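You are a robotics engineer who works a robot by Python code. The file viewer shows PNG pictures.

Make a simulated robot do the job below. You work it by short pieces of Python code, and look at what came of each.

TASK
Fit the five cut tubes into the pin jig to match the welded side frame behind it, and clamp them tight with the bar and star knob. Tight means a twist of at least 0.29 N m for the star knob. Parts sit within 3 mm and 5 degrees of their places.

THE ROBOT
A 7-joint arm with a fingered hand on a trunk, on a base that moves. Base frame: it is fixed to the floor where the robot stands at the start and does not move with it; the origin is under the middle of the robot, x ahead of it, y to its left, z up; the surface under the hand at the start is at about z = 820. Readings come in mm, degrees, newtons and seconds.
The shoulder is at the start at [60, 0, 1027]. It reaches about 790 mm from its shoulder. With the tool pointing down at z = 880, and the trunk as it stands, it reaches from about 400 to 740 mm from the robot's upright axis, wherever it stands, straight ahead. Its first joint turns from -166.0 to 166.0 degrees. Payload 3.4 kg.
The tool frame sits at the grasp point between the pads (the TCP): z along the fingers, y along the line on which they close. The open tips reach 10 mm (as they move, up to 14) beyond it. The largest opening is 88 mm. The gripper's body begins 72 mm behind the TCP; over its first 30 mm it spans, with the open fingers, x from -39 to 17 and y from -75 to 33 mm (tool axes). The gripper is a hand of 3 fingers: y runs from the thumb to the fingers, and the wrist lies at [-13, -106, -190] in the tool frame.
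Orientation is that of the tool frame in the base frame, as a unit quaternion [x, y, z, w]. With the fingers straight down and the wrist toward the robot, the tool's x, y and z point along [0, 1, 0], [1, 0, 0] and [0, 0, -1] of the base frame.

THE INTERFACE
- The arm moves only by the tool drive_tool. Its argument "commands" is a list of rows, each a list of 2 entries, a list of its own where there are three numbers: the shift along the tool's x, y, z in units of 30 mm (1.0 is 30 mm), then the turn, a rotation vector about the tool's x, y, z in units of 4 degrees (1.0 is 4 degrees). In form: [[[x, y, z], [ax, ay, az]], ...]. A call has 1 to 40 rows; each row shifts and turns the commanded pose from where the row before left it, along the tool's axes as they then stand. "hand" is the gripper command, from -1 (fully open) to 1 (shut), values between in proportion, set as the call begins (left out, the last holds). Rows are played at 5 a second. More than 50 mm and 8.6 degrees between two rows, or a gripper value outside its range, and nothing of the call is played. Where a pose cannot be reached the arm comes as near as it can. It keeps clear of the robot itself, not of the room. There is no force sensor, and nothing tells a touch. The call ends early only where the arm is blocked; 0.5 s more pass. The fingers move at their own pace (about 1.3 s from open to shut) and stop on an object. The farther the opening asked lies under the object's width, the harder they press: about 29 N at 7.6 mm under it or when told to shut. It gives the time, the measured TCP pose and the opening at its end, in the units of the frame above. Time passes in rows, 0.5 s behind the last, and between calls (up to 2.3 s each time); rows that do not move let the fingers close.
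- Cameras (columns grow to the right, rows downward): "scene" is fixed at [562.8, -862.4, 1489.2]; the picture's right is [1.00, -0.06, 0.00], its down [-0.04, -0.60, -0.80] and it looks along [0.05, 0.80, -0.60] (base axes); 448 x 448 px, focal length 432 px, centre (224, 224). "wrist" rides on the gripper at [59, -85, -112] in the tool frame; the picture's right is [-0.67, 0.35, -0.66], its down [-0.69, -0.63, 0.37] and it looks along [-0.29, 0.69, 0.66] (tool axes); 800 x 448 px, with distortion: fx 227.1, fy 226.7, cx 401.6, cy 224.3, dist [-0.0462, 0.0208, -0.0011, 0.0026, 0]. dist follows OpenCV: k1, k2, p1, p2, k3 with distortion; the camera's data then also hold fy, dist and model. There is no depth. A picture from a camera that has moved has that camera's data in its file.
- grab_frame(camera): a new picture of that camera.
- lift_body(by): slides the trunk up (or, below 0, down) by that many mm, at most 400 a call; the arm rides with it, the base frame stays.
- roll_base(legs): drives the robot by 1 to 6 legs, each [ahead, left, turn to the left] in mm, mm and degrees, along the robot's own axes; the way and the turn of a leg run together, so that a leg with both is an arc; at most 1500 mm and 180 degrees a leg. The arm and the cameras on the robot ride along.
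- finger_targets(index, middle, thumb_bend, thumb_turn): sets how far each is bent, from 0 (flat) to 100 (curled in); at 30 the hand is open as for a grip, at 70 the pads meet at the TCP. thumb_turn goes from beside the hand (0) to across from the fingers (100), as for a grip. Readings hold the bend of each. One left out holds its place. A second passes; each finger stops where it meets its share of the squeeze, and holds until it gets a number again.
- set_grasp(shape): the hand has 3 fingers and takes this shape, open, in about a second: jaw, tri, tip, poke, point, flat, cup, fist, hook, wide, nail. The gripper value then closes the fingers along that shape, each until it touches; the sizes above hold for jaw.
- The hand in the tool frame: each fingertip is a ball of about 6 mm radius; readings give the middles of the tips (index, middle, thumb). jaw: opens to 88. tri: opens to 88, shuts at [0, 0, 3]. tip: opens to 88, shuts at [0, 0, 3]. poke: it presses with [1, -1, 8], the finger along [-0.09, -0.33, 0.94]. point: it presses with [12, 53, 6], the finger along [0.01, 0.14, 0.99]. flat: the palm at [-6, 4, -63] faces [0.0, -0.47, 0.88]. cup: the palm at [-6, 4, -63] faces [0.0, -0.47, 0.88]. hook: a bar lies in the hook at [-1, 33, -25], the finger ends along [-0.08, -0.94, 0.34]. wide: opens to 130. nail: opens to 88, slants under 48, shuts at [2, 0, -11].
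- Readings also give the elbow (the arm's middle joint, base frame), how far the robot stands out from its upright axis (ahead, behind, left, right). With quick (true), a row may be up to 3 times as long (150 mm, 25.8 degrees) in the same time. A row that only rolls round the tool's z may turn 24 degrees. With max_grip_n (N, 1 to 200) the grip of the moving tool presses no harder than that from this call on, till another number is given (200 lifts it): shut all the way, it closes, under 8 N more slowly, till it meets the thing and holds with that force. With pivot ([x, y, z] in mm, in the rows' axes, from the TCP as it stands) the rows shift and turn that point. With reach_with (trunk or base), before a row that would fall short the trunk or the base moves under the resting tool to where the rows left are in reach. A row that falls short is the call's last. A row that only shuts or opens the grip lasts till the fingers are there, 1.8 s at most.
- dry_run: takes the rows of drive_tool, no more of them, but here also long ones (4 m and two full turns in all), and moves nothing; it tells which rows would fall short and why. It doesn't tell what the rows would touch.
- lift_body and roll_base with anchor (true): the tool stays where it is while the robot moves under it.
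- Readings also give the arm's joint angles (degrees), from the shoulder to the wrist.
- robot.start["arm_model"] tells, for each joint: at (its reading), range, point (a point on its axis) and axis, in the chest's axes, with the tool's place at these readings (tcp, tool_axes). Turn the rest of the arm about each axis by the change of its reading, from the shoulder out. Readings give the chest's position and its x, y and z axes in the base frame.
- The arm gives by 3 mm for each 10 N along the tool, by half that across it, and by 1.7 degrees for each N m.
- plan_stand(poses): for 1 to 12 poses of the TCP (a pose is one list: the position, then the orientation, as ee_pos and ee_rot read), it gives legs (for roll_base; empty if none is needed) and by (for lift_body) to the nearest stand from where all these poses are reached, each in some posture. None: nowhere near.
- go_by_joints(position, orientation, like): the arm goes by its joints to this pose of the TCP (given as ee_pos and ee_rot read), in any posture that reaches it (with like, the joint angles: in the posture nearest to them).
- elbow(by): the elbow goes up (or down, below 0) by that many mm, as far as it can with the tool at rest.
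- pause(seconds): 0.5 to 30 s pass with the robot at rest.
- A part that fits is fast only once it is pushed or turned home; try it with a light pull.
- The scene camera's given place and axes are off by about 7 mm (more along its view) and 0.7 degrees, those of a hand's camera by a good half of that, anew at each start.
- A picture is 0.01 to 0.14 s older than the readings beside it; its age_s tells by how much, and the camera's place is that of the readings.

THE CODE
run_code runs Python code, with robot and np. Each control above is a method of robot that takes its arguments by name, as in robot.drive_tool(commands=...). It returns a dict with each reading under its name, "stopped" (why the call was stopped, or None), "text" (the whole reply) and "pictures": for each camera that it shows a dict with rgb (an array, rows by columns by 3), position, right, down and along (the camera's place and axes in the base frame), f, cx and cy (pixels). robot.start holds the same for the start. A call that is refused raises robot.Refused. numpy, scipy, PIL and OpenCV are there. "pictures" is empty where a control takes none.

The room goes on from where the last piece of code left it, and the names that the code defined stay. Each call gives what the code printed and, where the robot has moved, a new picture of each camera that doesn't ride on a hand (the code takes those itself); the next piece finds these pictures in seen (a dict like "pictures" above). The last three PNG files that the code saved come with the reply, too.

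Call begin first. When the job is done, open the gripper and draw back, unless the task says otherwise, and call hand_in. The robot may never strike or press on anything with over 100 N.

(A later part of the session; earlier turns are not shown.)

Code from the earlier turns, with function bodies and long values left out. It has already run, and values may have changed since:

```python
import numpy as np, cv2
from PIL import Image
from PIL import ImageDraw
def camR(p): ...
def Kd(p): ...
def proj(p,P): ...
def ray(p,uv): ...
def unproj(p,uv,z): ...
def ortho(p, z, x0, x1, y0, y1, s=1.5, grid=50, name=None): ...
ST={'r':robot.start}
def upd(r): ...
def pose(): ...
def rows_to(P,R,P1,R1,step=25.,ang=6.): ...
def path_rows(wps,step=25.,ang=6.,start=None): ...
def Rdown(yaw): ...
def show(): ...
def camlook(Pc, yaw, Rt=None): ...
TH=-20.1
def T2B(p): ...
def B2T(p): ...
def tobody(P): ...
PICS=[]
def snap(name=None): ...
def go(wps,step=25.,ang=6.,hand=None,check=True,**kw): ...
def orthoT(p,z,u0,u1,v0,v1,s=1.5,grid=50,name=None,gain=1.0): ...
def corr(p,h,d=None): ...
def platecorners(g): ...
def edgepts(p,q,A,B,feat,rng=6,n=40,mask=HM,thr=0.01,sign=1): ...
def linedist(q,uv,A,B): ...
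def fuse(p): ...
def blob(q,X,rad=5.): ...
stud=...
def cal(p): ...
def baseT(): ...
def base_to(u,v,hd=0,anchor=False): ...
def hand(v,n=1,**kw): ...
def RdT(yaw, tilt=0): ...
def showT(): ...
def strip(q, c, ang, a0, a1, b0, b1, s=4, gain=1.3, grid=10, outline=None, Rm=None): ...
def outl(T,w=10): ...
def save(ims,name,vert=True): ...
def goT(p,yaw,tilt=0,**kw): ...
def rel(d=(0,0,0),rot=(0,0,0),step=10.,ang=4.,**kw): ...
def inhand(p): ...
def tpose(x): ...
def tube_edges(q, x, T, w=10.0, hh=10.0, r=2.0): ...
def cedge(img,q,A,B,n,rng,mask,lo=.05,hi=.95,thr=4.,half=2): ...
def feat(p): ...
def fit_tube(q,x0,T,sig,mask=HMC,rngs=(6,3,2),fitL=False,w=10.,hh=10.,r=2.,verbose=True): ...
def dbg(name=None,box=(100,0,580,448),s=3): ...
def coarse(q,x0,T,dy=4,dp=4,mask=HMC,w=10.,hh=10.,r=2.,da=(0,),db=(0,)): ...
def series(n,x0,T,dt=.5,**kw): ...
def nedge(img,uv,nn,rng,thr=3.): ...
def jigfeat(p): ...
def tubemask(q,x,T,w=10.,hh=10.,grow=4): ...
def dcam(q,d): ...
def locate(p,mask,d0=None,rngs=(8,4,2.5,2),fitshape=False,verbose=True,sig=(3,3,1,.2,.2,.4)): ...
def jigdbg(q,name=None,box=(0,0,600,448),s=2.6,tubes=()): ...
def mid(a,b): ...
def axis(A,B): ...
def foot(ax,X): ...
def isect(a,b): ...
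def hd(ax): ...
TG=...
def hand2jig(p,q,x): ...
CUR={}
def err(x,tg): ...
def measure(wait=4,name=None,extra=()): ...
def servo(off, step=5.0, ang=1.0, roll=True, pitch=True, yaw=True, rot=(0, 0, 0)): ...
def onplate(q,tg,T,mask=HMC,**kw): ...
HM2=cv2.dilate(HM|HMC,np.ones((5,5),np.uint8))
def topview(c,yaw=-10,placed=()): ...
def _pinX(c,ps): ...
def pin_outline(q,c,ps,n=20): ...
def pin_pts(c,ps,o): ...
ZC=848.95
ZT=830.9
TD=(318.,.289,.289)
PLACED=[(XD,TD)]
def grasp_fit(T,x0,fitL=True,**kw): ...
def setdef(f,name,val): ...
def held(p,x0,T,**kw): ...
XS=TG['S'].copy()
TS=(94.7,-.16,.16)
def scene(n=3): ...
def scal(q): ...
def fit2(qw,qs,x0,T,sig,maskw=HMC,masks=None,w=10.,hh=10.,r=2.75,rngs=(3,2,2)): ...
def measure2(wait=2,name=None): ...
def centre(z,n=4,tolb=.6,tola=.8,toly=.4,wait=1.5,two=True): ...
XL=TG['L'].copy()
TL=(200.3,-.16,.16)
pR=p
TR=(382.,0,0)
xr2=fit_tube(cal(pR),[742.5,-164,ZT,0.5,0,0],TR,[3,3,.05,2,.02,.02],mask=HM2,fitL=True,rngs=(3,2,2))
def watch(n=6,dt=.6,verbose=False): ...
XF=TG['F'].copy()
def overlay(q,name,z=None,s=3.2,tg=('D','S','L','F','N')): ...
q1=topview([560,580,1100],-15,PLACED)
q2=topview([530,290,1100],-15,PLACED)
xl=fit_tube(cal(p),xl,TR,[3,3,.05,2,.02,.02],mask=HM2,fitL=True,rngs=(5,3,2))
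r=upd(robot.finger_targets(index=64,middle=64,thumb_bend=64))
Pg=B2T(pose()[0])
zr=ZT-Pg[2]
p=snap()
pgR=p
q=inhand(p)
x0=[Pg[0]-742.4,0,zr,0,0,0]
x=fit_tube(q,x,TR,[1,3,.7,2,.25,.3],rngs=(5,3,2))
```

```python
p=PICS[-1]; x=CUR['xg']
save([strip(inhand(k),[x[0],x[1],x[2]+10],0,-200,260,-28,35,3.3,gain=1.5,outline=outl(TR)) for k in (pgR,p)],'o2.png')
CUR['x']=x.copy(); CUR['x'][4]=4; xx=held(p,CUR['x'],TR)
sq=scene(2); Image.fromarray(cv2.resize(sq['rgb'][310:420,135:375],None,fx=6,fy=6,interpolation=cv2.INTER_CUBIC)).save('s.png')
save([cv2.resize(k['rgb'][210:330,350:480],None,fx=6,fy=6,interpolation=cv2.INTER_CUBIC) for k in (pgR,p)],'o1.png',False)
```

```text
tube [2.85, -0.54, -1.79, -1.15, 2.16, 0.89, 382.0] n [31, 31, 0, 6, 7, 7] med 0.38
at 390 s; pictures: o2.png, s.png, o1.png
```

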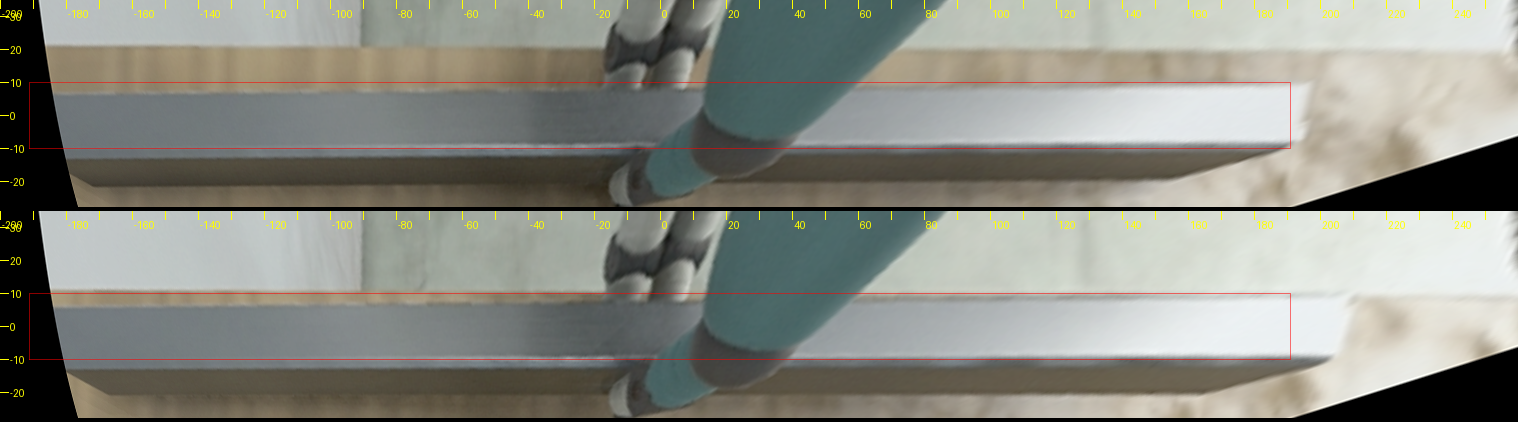

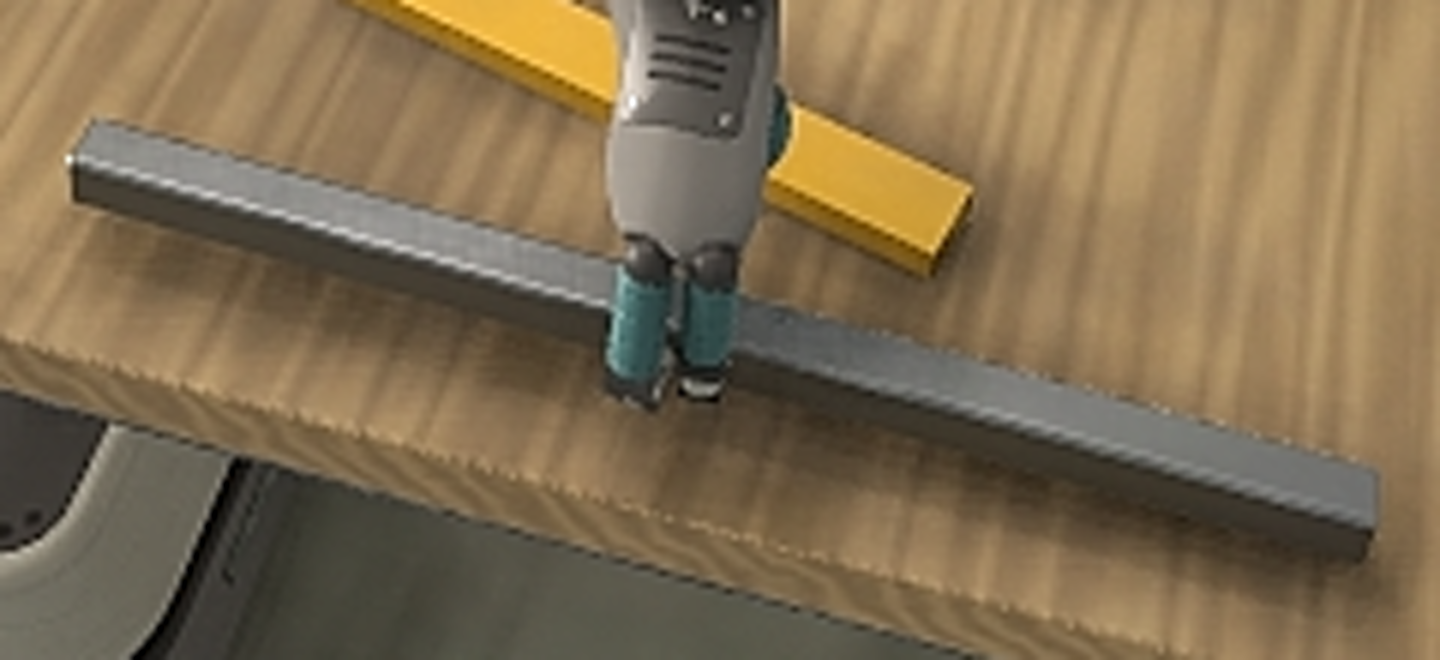

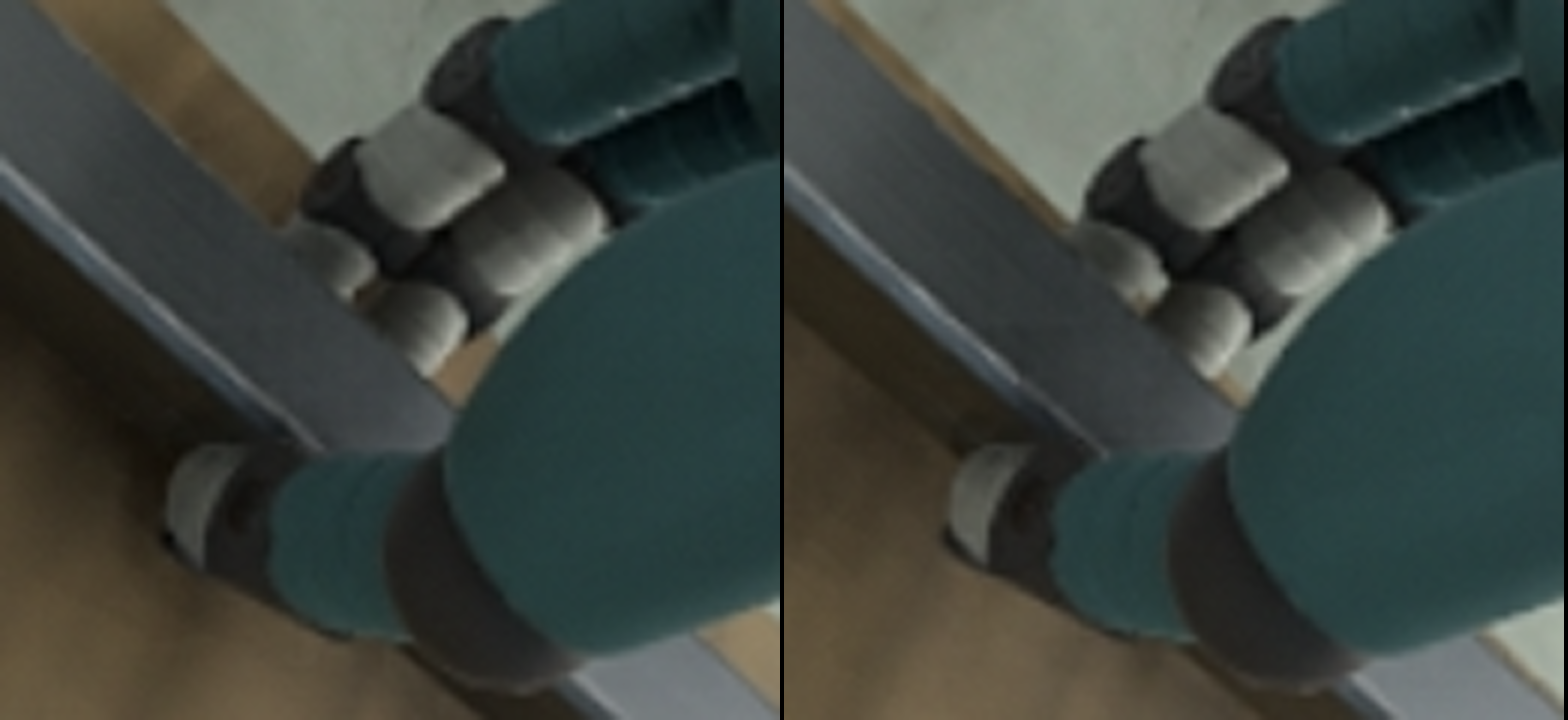

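```python
CUR['x']=xx.copy()
rel([0,0,35],step=5); ys=watch(4,1,True)
```

```text
393.1 [2.82, -0.59, -1.8, -1.23, 2.07, 1.15] [[4.6, 11.5, 3.0], [-9.3, 11.8, 2.1], [0.4, -16.2, 3.4]] 13.1 [65.0, 66.0, 62.0, 100.0]
394.1 [2.82, -0.59, -1.82, -1.23, 2.1, 1.19] [[4.6, 11.5, 3.0], [-9.3, 11.8, 2.1], [0.4, -16.2, 3.4]] 13.1 [65.0, 66.0, 62.0, 100.0]
395.1 [2.83, -0.58, -1.83, -1.23, 2.09, 1.15] [[4.6, 11.5, 3.0], [-9.3, 11.8, 2.1], [0.4, -16.2, 3.4]] 13.1 [65.0, 66.0, 62.0, 100.0]
396.1 [2.82, -0.59, -1.81, -1.23, 2.08, 1.15] [[4.6, 11.5, 3.0], [-9.3, 11.8, 2.1], [0.4, -16.2, 3.4]] 13.1 [65.0, 66.0, 62.0, 100.0]
yaw [-1.23 -1.23 -1.23 -1.23] pitch [2.07 2.1  2.09 2.08]
at 396 s; pictures: scene
```

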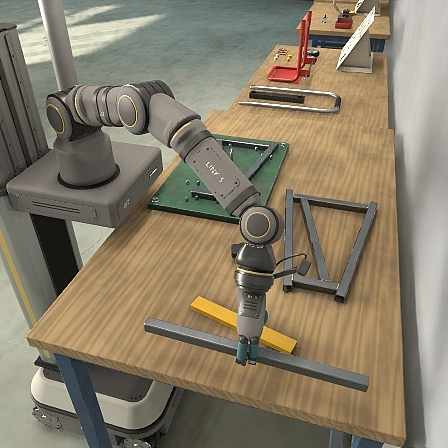

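```python
CUR['xg'][:3]=[2.85,-.58,-1.8]
rel([0,0,62],step=8)
goT([730,20,945],-89.8,step=12)
base_to(120,210); base_to(-55,490)
upd(robot.lift_body(by=-120,anchor=True)); showT()
goT([470,490,942],-30,step=10,ang=2.5)
goT([424,495,935],9.8,step=8,ang=2.5); showT()
goT([424,495,905],9.8,step=6)
measure(3,'o1.png')
```

```text
base [122.6 208.8   0. ]
base [-58.9 479.8  -0.5]
T [482.  314.3 947.3] yaw -90.18 zax [-0.003  0.004 -1.   ] gap 13.4 J [2.8, 31.5, -6.2, 77.1, -35.6, 69.7, 93.8] trunk 121.0
T [427.3 495.2 935. ] yaw 9.71 zax [ 0.002 -0.001 -1.   ] gap 13.5 J [12.6, 1.1, 10.3, 120.7, 19.1, 22.9, -27.7] trunk 121.0
tube [2.98, -0.74, -2.42, -3.22, 2.01, 0.57, 382.0] n [35, 31, 0, 7, 7, 7] med 0.27
  d [ 0.54 -1.35 -0.6   0.14 -0.05 -0.02] npins 3 med 0.18 | err a,b,z,yaw,pitch,roll [1.53, -5.45, 53.3, -2.3, 1.89, 0.67]
at 422 s; pictures: scene, o1.png
```

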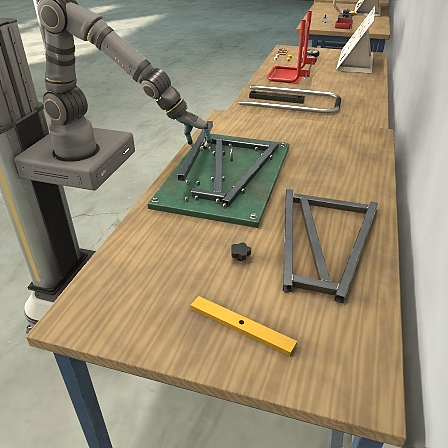

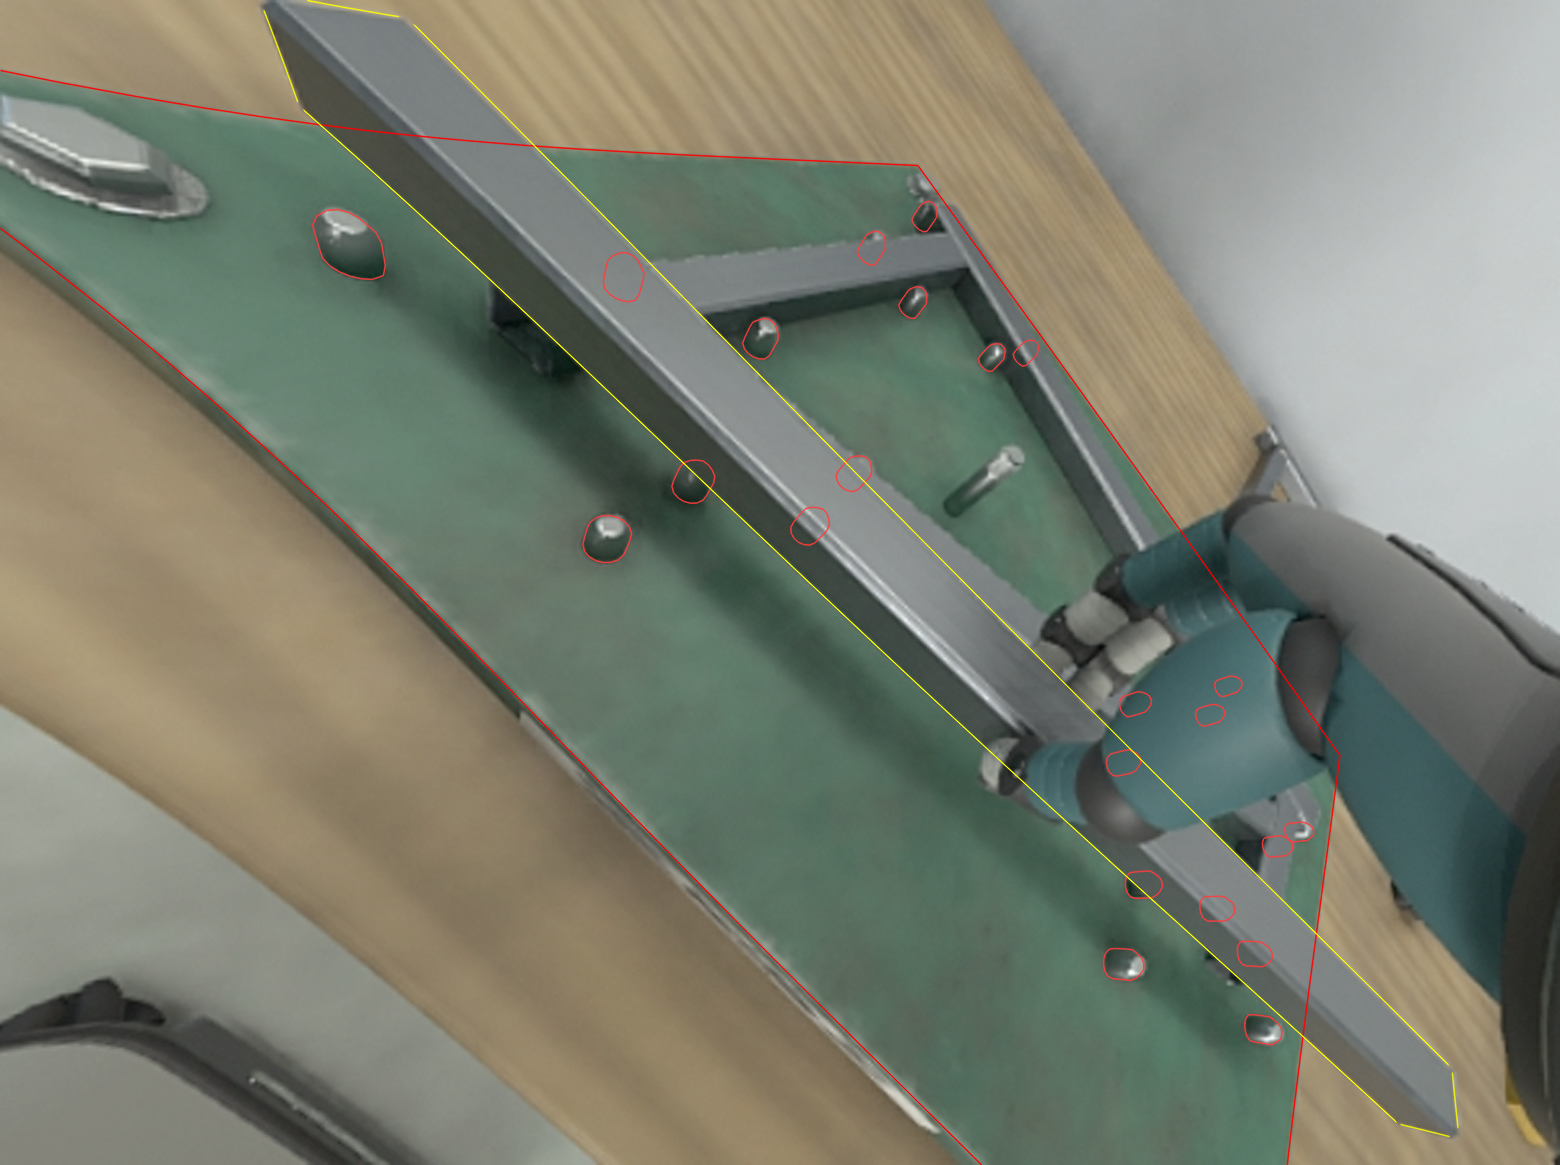

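```python
CUR['xg'][:3]=[2.9,-.7,-2.2]
servo([0,-3.5,28],step=3,ang=.3,roll=False); measure2(2)
servo([0,-3.5,16],step=2,ang=.3,roll=False); measure2(1.5,'o1.png'); showT()
```

```text
tube [3.09, -0.77, -2.63, -3.3, 1.9, 0.4, 382.0] n [34, 32, 0, 7, 7, 7] med 0.31
  d [-0.46 -1.07 -0.71  0.13 -0.05 -0.09] npins 2 med 0.13 | err a,b,z,yaw,pitch,roll [0.07, -3.35, 26.8, -0.16, -0.08, 0.28]
  two-view err [-1.12, -3.18, 26.54, -0.35, 0.2, 0.27] scene offs [0.22 1.57] [37, 40, 0, 0, 0, 0]
tube [3.09, -0.77, -2.69, -3.36, 1.93, 0.56, 382.0] n [35, 31, 0, 7, 7, 7] med 0.32
  d [-0.46 -1.28 -0.43  0.14 -0.07 -0.14] npins 2 med 0.02 | err a,b,z,yaw,pitch,roll [0.29, -4.13, 16.77, 0.26, -0.07, 0.45]
  two-view err [-0.65, -4.01, 16.59, 0.11, 0.15, 0.46] scene offs [0.2  1.55] [37, 40, 0, 0, 0, 0]
T [423.5 496.9 868.8] yaw 12.40 zax [-0.008  0.032 -0.999] gap 13.5 J [19.0, 9.6, 15.7, 124.8, 40.4, 14.0, -53.1] trunk 121.0
at 429 s; pictures: scene, o1.png
```

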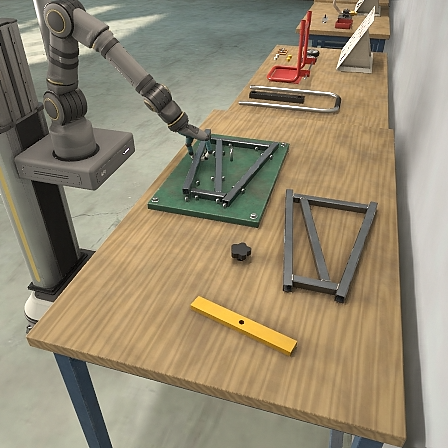

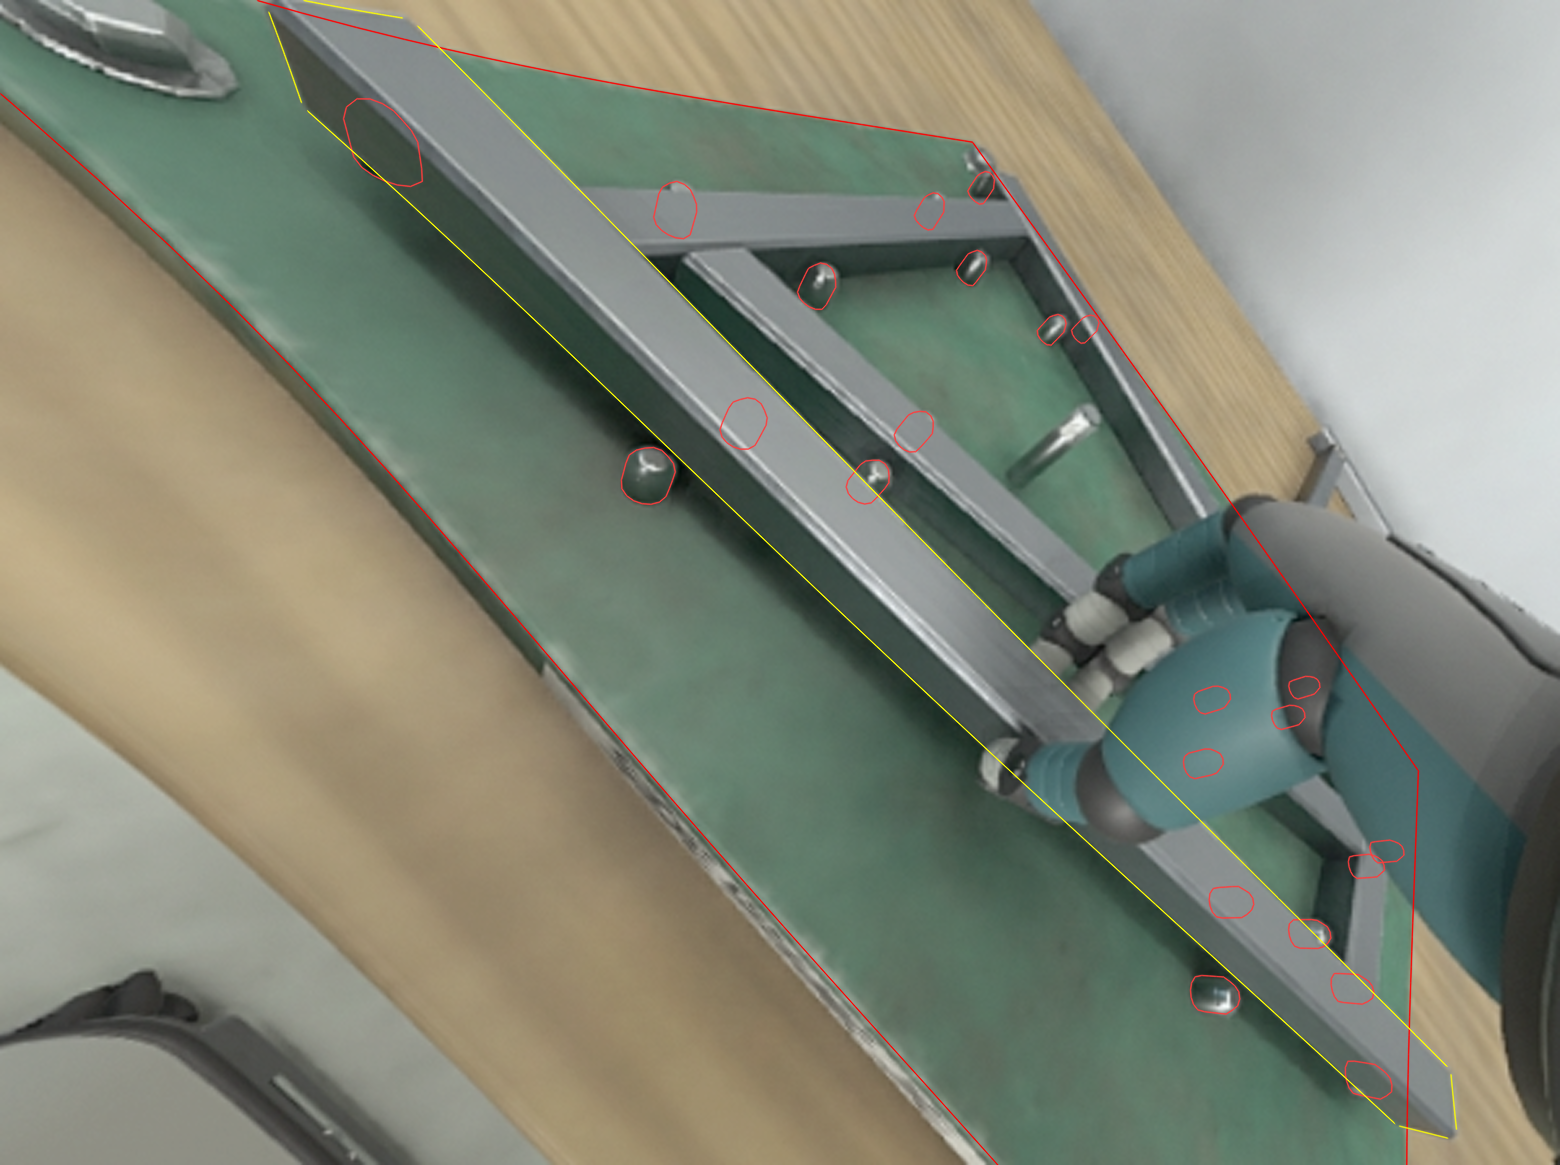

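```python
measure(0)
servo([0,1.8,14.5],step=1.2,ang=.2,roll=False); measure(1)
RN=tpose(TG['N'])[1]; e=err(CUR['xj'],CUR['tg'])
print(CUR['x'].round(2)); showT()
```

```text
tube [3.09, -0.77, -2.68, -3.35, 1.93, 0.57, 382.0] n [35, 31, 0, 7, 7, 7] med 0.29
  d [-0.58 -1.31 -0.33  0.16 -0.08 -0.21] npins 2 med 0.05 | err a,b,z,yaw,pitch,roll [0.36, -4.31, 16.86, 0.19, -0.09, 0.46]
tube [3.02, -0.93, -2.73, -3.72, 1.84, 0.2, 382.0] n [35, 32, 0, 7, 7, 7] med 0.28
  d [-0.52 -1.11 -0.76  0.11 -0.03 -0.11] npins 2 med 0.12 | err a,b,z,yaw,pitch,roll [0.24, 0.92, 13.68, -0.06, -0.11, 0.04]
[ 3.02 -0.93 -2.73 -3.72  1.84  0.2 ]
T [429.  497.7 866.8] yaw 12.40 zax [-0.008  0.032 -0.999] gap 13.7 J [18.6, 11.0, 15.5, 123.7, 39.8, 13.6, -52.6] trunk 121.0
at 431 s; pictures: scene
```

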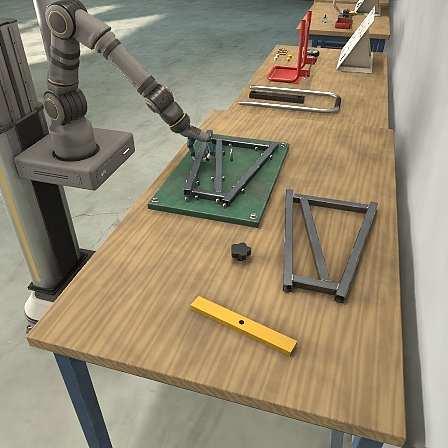

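```python
servo([0,0.3,8],step=1.2,ang=.2,roll=False); measure(1)
e=err(CUR['xj'],CUR['tg'])
servo([0,0.1,3.5],step=1.2,ang=.2,roll=False,pitch=False,yaw=False); measure(1,'o1.png'); showT()
```

```text
tube [2.99, -1.14, -2.62, -3.72, 1.64, 0.11, 382.0] n [35, 32, 0, 6, 7, 7] med 0.32
  d [-0.56 -1.79 -1.34  0.21 -0.01 -0.15] npins 2 med 0.03 | err a,b,z,yaw,pitch,roll [0.43, 0.65, 9.21, -0.1, -0.34, -0.07]
tube [2.93, -1.19, -2.72, -3.68, 1.01, 0.42, 382.0] n [34, 32, 0, 5, 7, 7] med 0.25
  d [-0.56 -1.25 -0.66  0.19 -0.09 -0.14] npins 0 med 0.01 | err a,b,z,yaw,pitch,roll [0.18, -0.98, 3.4, -0.04, -1.04, 0.32]
T [427.3 498.3 856.5] yaw 12.47 zax [-0.008  0.032 -0.999] gap 13.7 J [20.6, 12.5, 17.7, 124.3, 42.8, 11.7, -56.3] trunk 121.0
at 436 s; pictures: scene, o1.png
```

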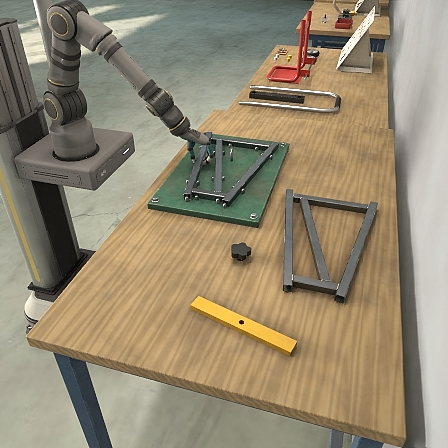

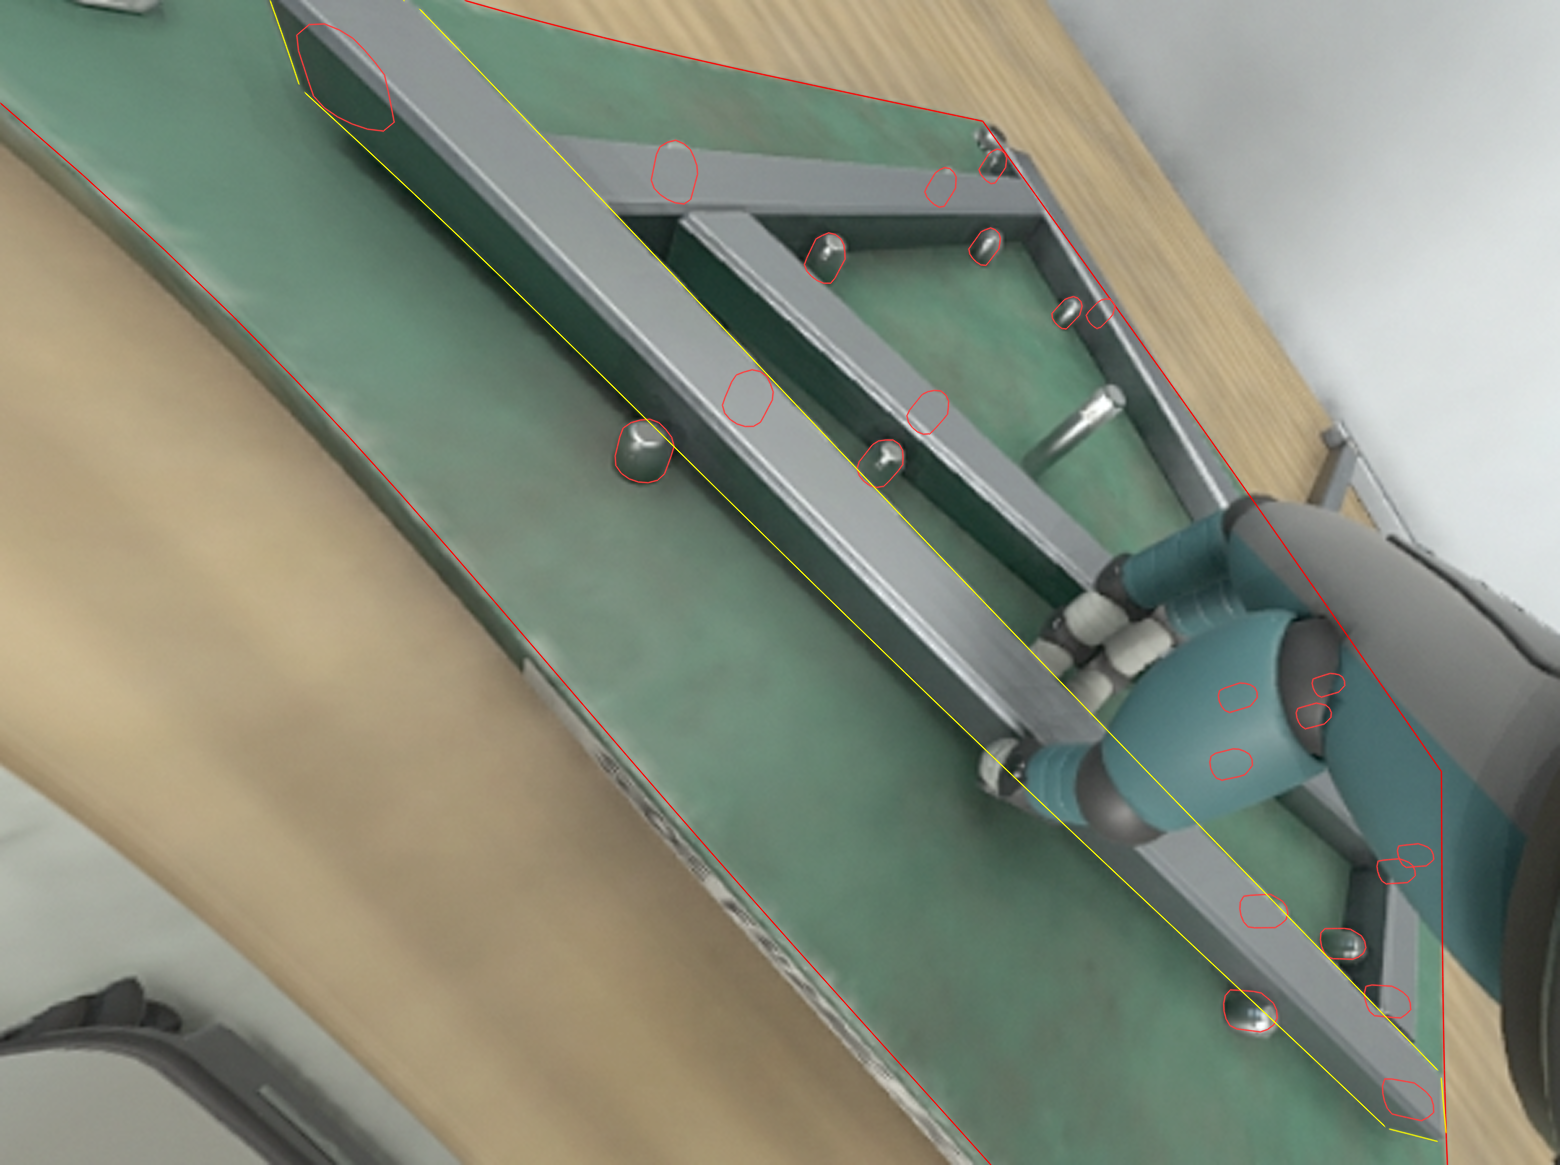

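```python
rel([0,0,-4.2],step=1); measure(1); showT()
e=err(CUR['xj'],CUR['tg'])
if e[2]<1.2:
    r=upd(robot.finger_targets(index=57,middle=57,thumb_bend=55)); print(r['finger_gap'])
    rel([0,0,95],step=12); r=hand(0.0,1); showT()
    XN=TG['N'].copy(); PLACED.append((XN,TR))
    q1=topview([480,580,1110],-10,PLACED); overlay(q1,'o1.png')
    q2=topview([470,300,1110],-10,PLACED); overlay(q2,'o2.png')
```

```text
tube [2.86, -0.89, -2.44, -3.63, 1.85, 0.44, 382.0] n [34, 32, 0, 7, 7, 7] med 0.22
  d [-0.56 -0.73 -0.53  0.21 -0.09 -0.18] npins 0 med 0.01 | err a,b,z,yaw,pitch,roll [0.25, -0.23, -0.15, -0.0, -0.11, 0.37]
T [427.9 497.2 852.7] yaw 12.47 zax [-0.007  0.029 -1.   ] gap 13.6 J [21.5, 13.2, 18.6, 124.4, 43.8, 11.1, -57.7] trunk 121.0
30.6
T [428.7 498.8 945.4] yaw 12.47 zax [-0.007  0.029 -1.   ] gap 43.1 J [14.2, 1.4, 10.6, 118.3, 24.7, 27.1, -34.5] trunk 121.0
jig d [-0.51 -2.11 -0.56  0.1  -0.08  0.1 ] edges [(1, 30), (2, 30), (3, 24)] pins [] med 0.01 
DRY: would fall short: row 12 (row 12: the arm is stretched; short by 10.0 mm and 0.0 degrees; the last pose is in reach with the trunk moved by 50.0 mm; with reach_with the robot looks for a place from which the rows are in reach)
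fingertips at the last pose, as now bent (base frame): [[538.0, 120.0, 940.0], [530.0, 110.0, 935.0], [497.0, 129.0, 979.0]]
Traceback (most recent call last):
  File "code80", line 9, in <module>
    q2=topview([470,300,1110],-10,PLACED); overlay(q2,'o2.png')
                                           ~~~~~~~^^^^^^^^^^^^^
  File "code71", line 7, in overlay
    im=orthoT(q,ZC+10 if z is None else z,350,680,255,735,s,grid=0,gain=1.25); d=ImageDraw.Draw(im,'RGBA')
  File "code6", line 16, in orthoT
    q=dict(p); q['position']=B2T(p['position'])
TypeError: 'NoneType' object is not iterable
at 445 s; pictures: scene, w.png, o1.png
```

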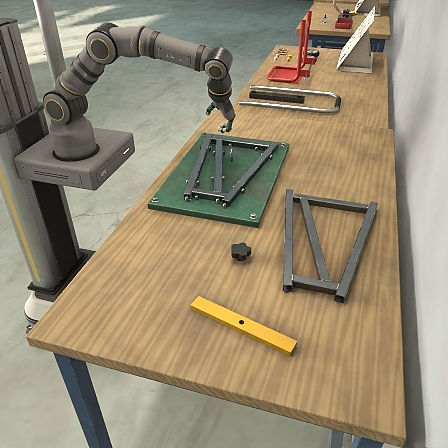

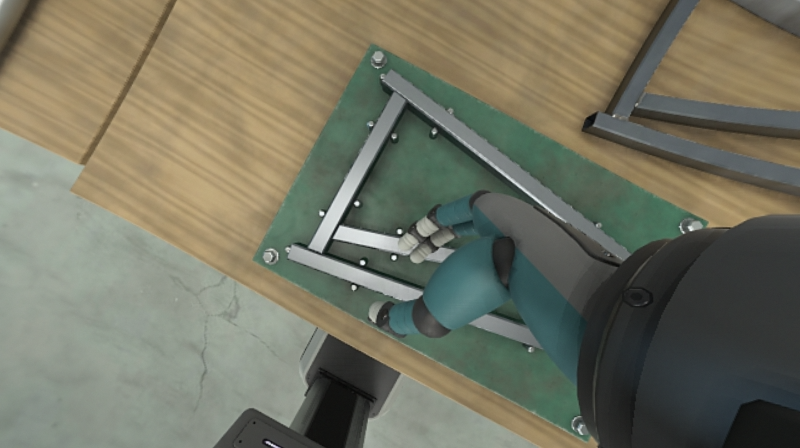

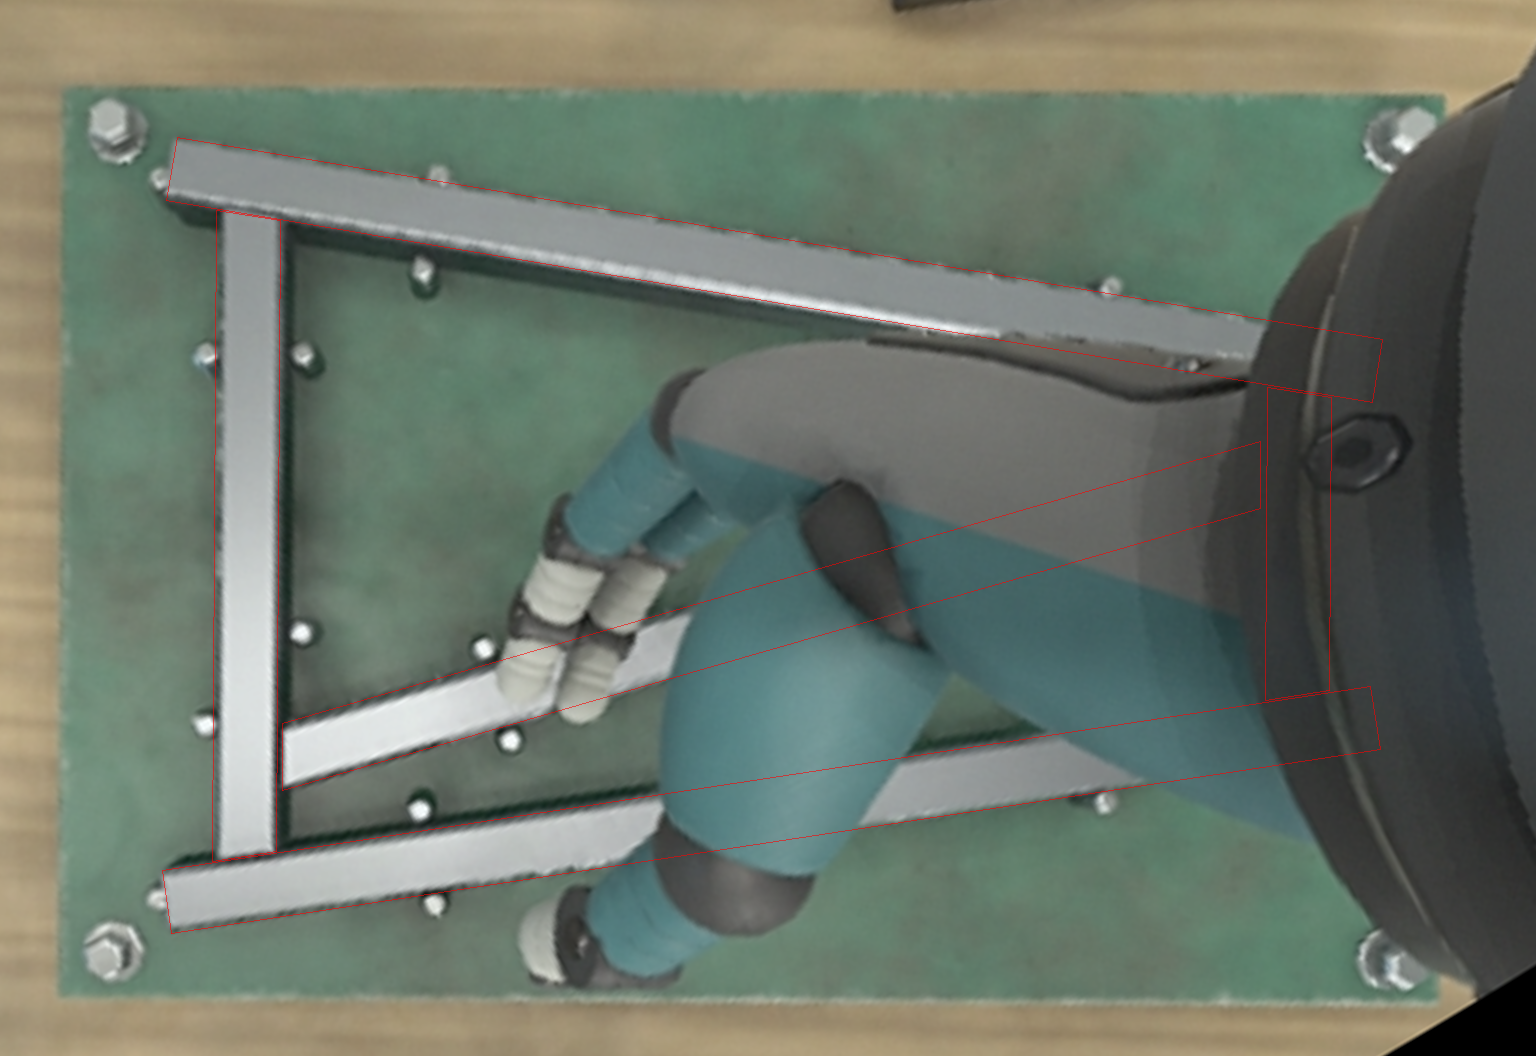

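```python
upd(robot.lift_body(by=ST['r']['trunk travel left (down, up)'][1]-1))
base_to(40,300); base_to(150,200); showT()
CUR['d']=np.zeros(6)
q2=topview([520,270,1110],-10,PLACED); overlay(q2,'o1.png')
pK=[PICS[-1]]
for c,yw in [([660,100,1060],-25),([700,-75,1080],-30)]:
    Pt,Rt=camlook(T2B(c),TH+yw)
    if go([(Pt,Rt)]) is not None: showT(); pK.append(snap())
save([k['rgb'] for k in pK[1:]],'w.png')
```

```text
base [ 40.5 303.   -0.5]
base [150.6 202.4  -0.5]
T [ 661.7  292.6 1082.7] yaw -0.48 zax [-0.632  0.407 -0.66 ] gap 43.9 J [5.6, 36.1, 10.1, 66.0, 13.2, 82.0, 16.1] trunk 1.0
jig d [ 1.39 -0.43 -0.16  0.   -0.04  0.03] edges [(0, 8), (1, 22), (2, 20), (3, 30)] pins [] med 0.01 
T [633.6  98.  910.2] yaw -15.04 zax [-0.512  0.549 -0.661] gap 43.9 J [24.6, 47.3, 0.8, 80.1, 19.3, 61.6, -4.6] trunk 1.0
DRY: would fall short: row 7, 8 (row 7: the arm is stretched; short by 9.0 mm and 0.0 degrees; no clear posture reaches the last pose from here; it does with the base 100.0 mm ahead and 0.0 to the left; it does with the tool turned by [-6.0, -21.0, -21.0] degrees about the base axes; with reach_with the robot looks for a place from which the rows are in reach)
fingertips at the last pose, as now bent (base frame): [[625.0, -307.0, 912.0], [614.0, -314.0, 907.0], [591.0, -284.0, 951.0]]
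at 455 s; pictures: scene, o1.png, w.png
```

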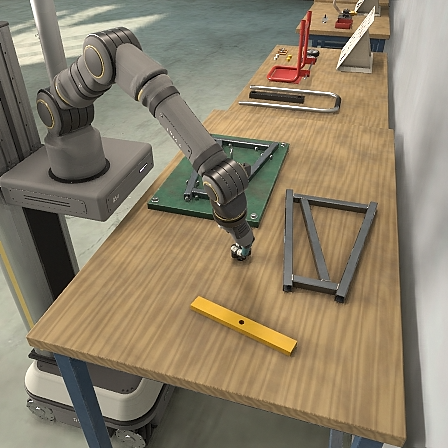

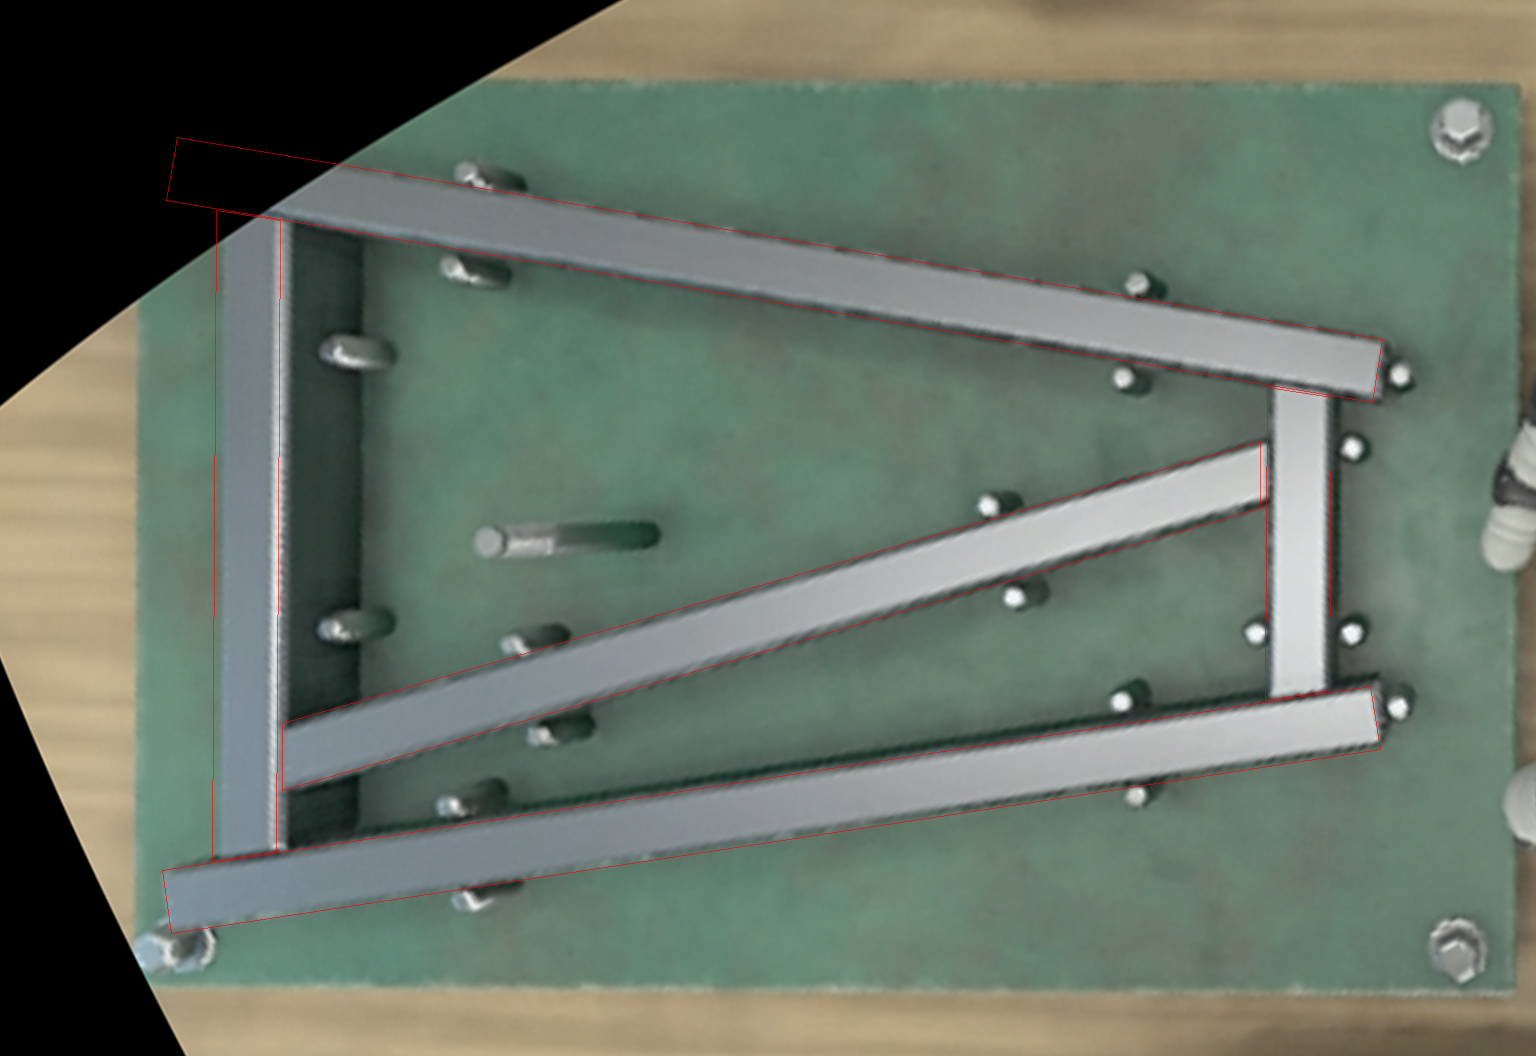

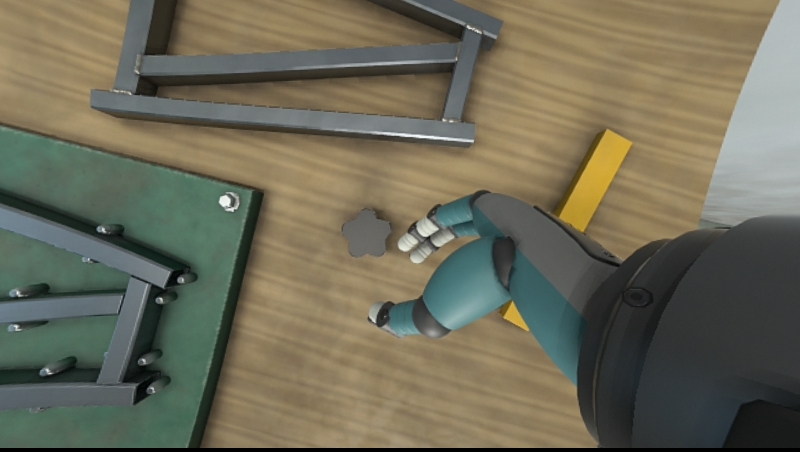

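```python
rel([0,0,60],step=20)
go([(T2B([690,-20,960]),RdT(-60)),(T2B([703,-63,890]),RdT(-105))],ang=7); showT()
p=snap('w.png'); pB=p
for th in (8,10,12):
    print(th)
    for k in (pR,pB):
        fit_tube(cal(k),[703,-63,820.9+th/2,-14.9,0,0],(222,0,0),[3,3,.05,2,.02,.02],mask=HM2,fitL=True,rngs=(5,3,2),w=15,hh=th/2,r=.3)
save([strip(cal(k),[703,-63,830.9],-14.9,-130,130,-35,35,5.5,outline=outl((222,0,0),15)) for k in (pR,pB)],'o1.png')
```

```text
T [701.6 -63.  890.8] yaw -104.70 zax [-0.004 -0.004 -1.   ] gap 43.9 J [-4.1, 69.2, -42.4, 59.0, 2.0, 58.7, 89.3] trunk 1.0
8
tube [702.34, -63.19, 824.9, -15.16, 0.0, 0.0, 224.48] n [8, 39, 7, 7] med 0.11
tube [700.64, -65.7, 824.9, -14.56, -0.0, 0.0, 225.49] n [22, 27, 6, 7, 7, 7] med 0.99
10
tube [702.36, -63.27, 825.9, -15.13, -0.0, 0.0, 223.05] n [8, 39, 7, 7] med 0.1
tube [701.94, -64.06, 825.91, -14.96, 0.0, -0.0, 222.56] n [22, 27, 6, 7, 7, 7] med 0.58
12
tube [702.37, -63.35, 826.9, -15.1, -0.0, 0.0, 221.61] n [8, 39, 7, 7] med 0.1
tube [702.76, -63.69, 826.89, -14.98, -0.0, 0.0, 220.24] n [22, 28, 6, 7, 7, 7] med 0.48
at 460 s; pictures: scene, w.png, o1.png
```

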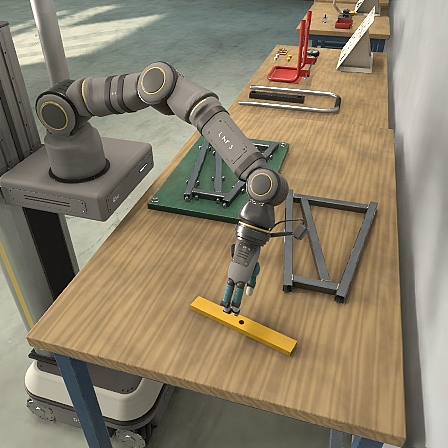

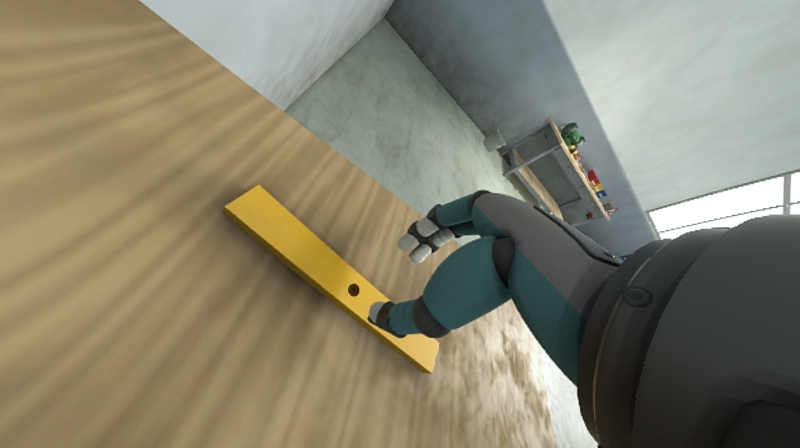

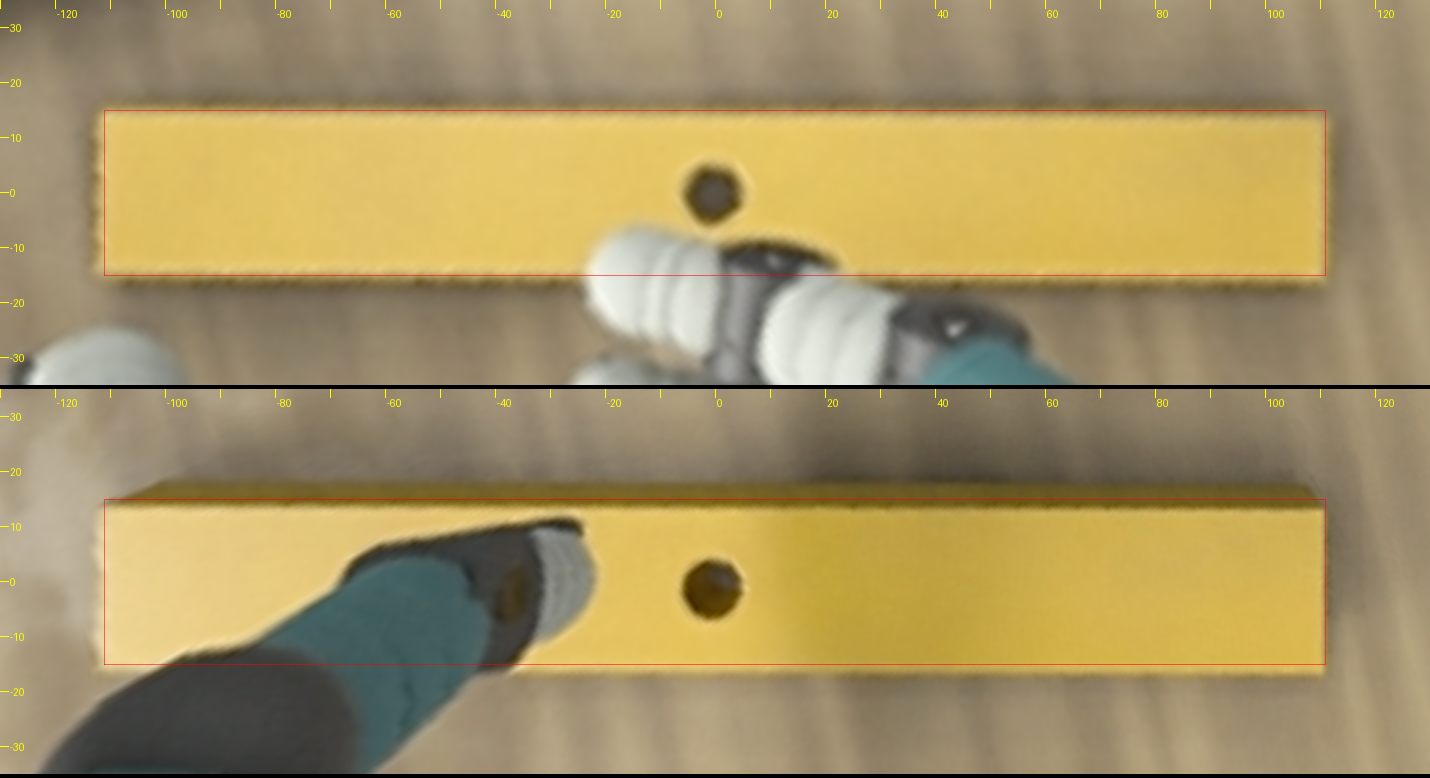

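```python
cand=[]
for k in PICS:
    q=cal(k); uv=proj(q,T2B(stud))[0]; dist=np.linalg.norm(q['position']-T2B(stud))
    if 20<uv[0]<780 and 20<uv[1]<430 and not HM2[int(uv[1]),int(uv[0])] and dist<200: cand.append((k['id'],int(dist),B2T(q['position']).round().astype(int).tolist()))
last=None
for c in cand:
    if last is None or np.linalg.norm(np.array(c[2])-last)>8: print(c); last=np.array(c[2])
```

```text
(31, 165, [396, 526, 998])
(33, 159, [397, 527, 989])
(38, 153, [396, 525, 979])
(72, 136, [525, 568, 1017])
(98, 118, [529, 570, 997])
(110, 135, [530, 571, 1014])
(121, 113, [509, 585, 990])
(126, 153, [496, 573, 1033])
(127, 106, [498, 573, 986])
(137, 113, [524, 569, 993])
(138, 100, [526, 567, 980])
(141, 91, [523, 567, 972])
(144, 83, [521, 569, 963])
(163, 198, [333, 538, 967])
at 460 s; pictures: none, as the robot has not moved
```

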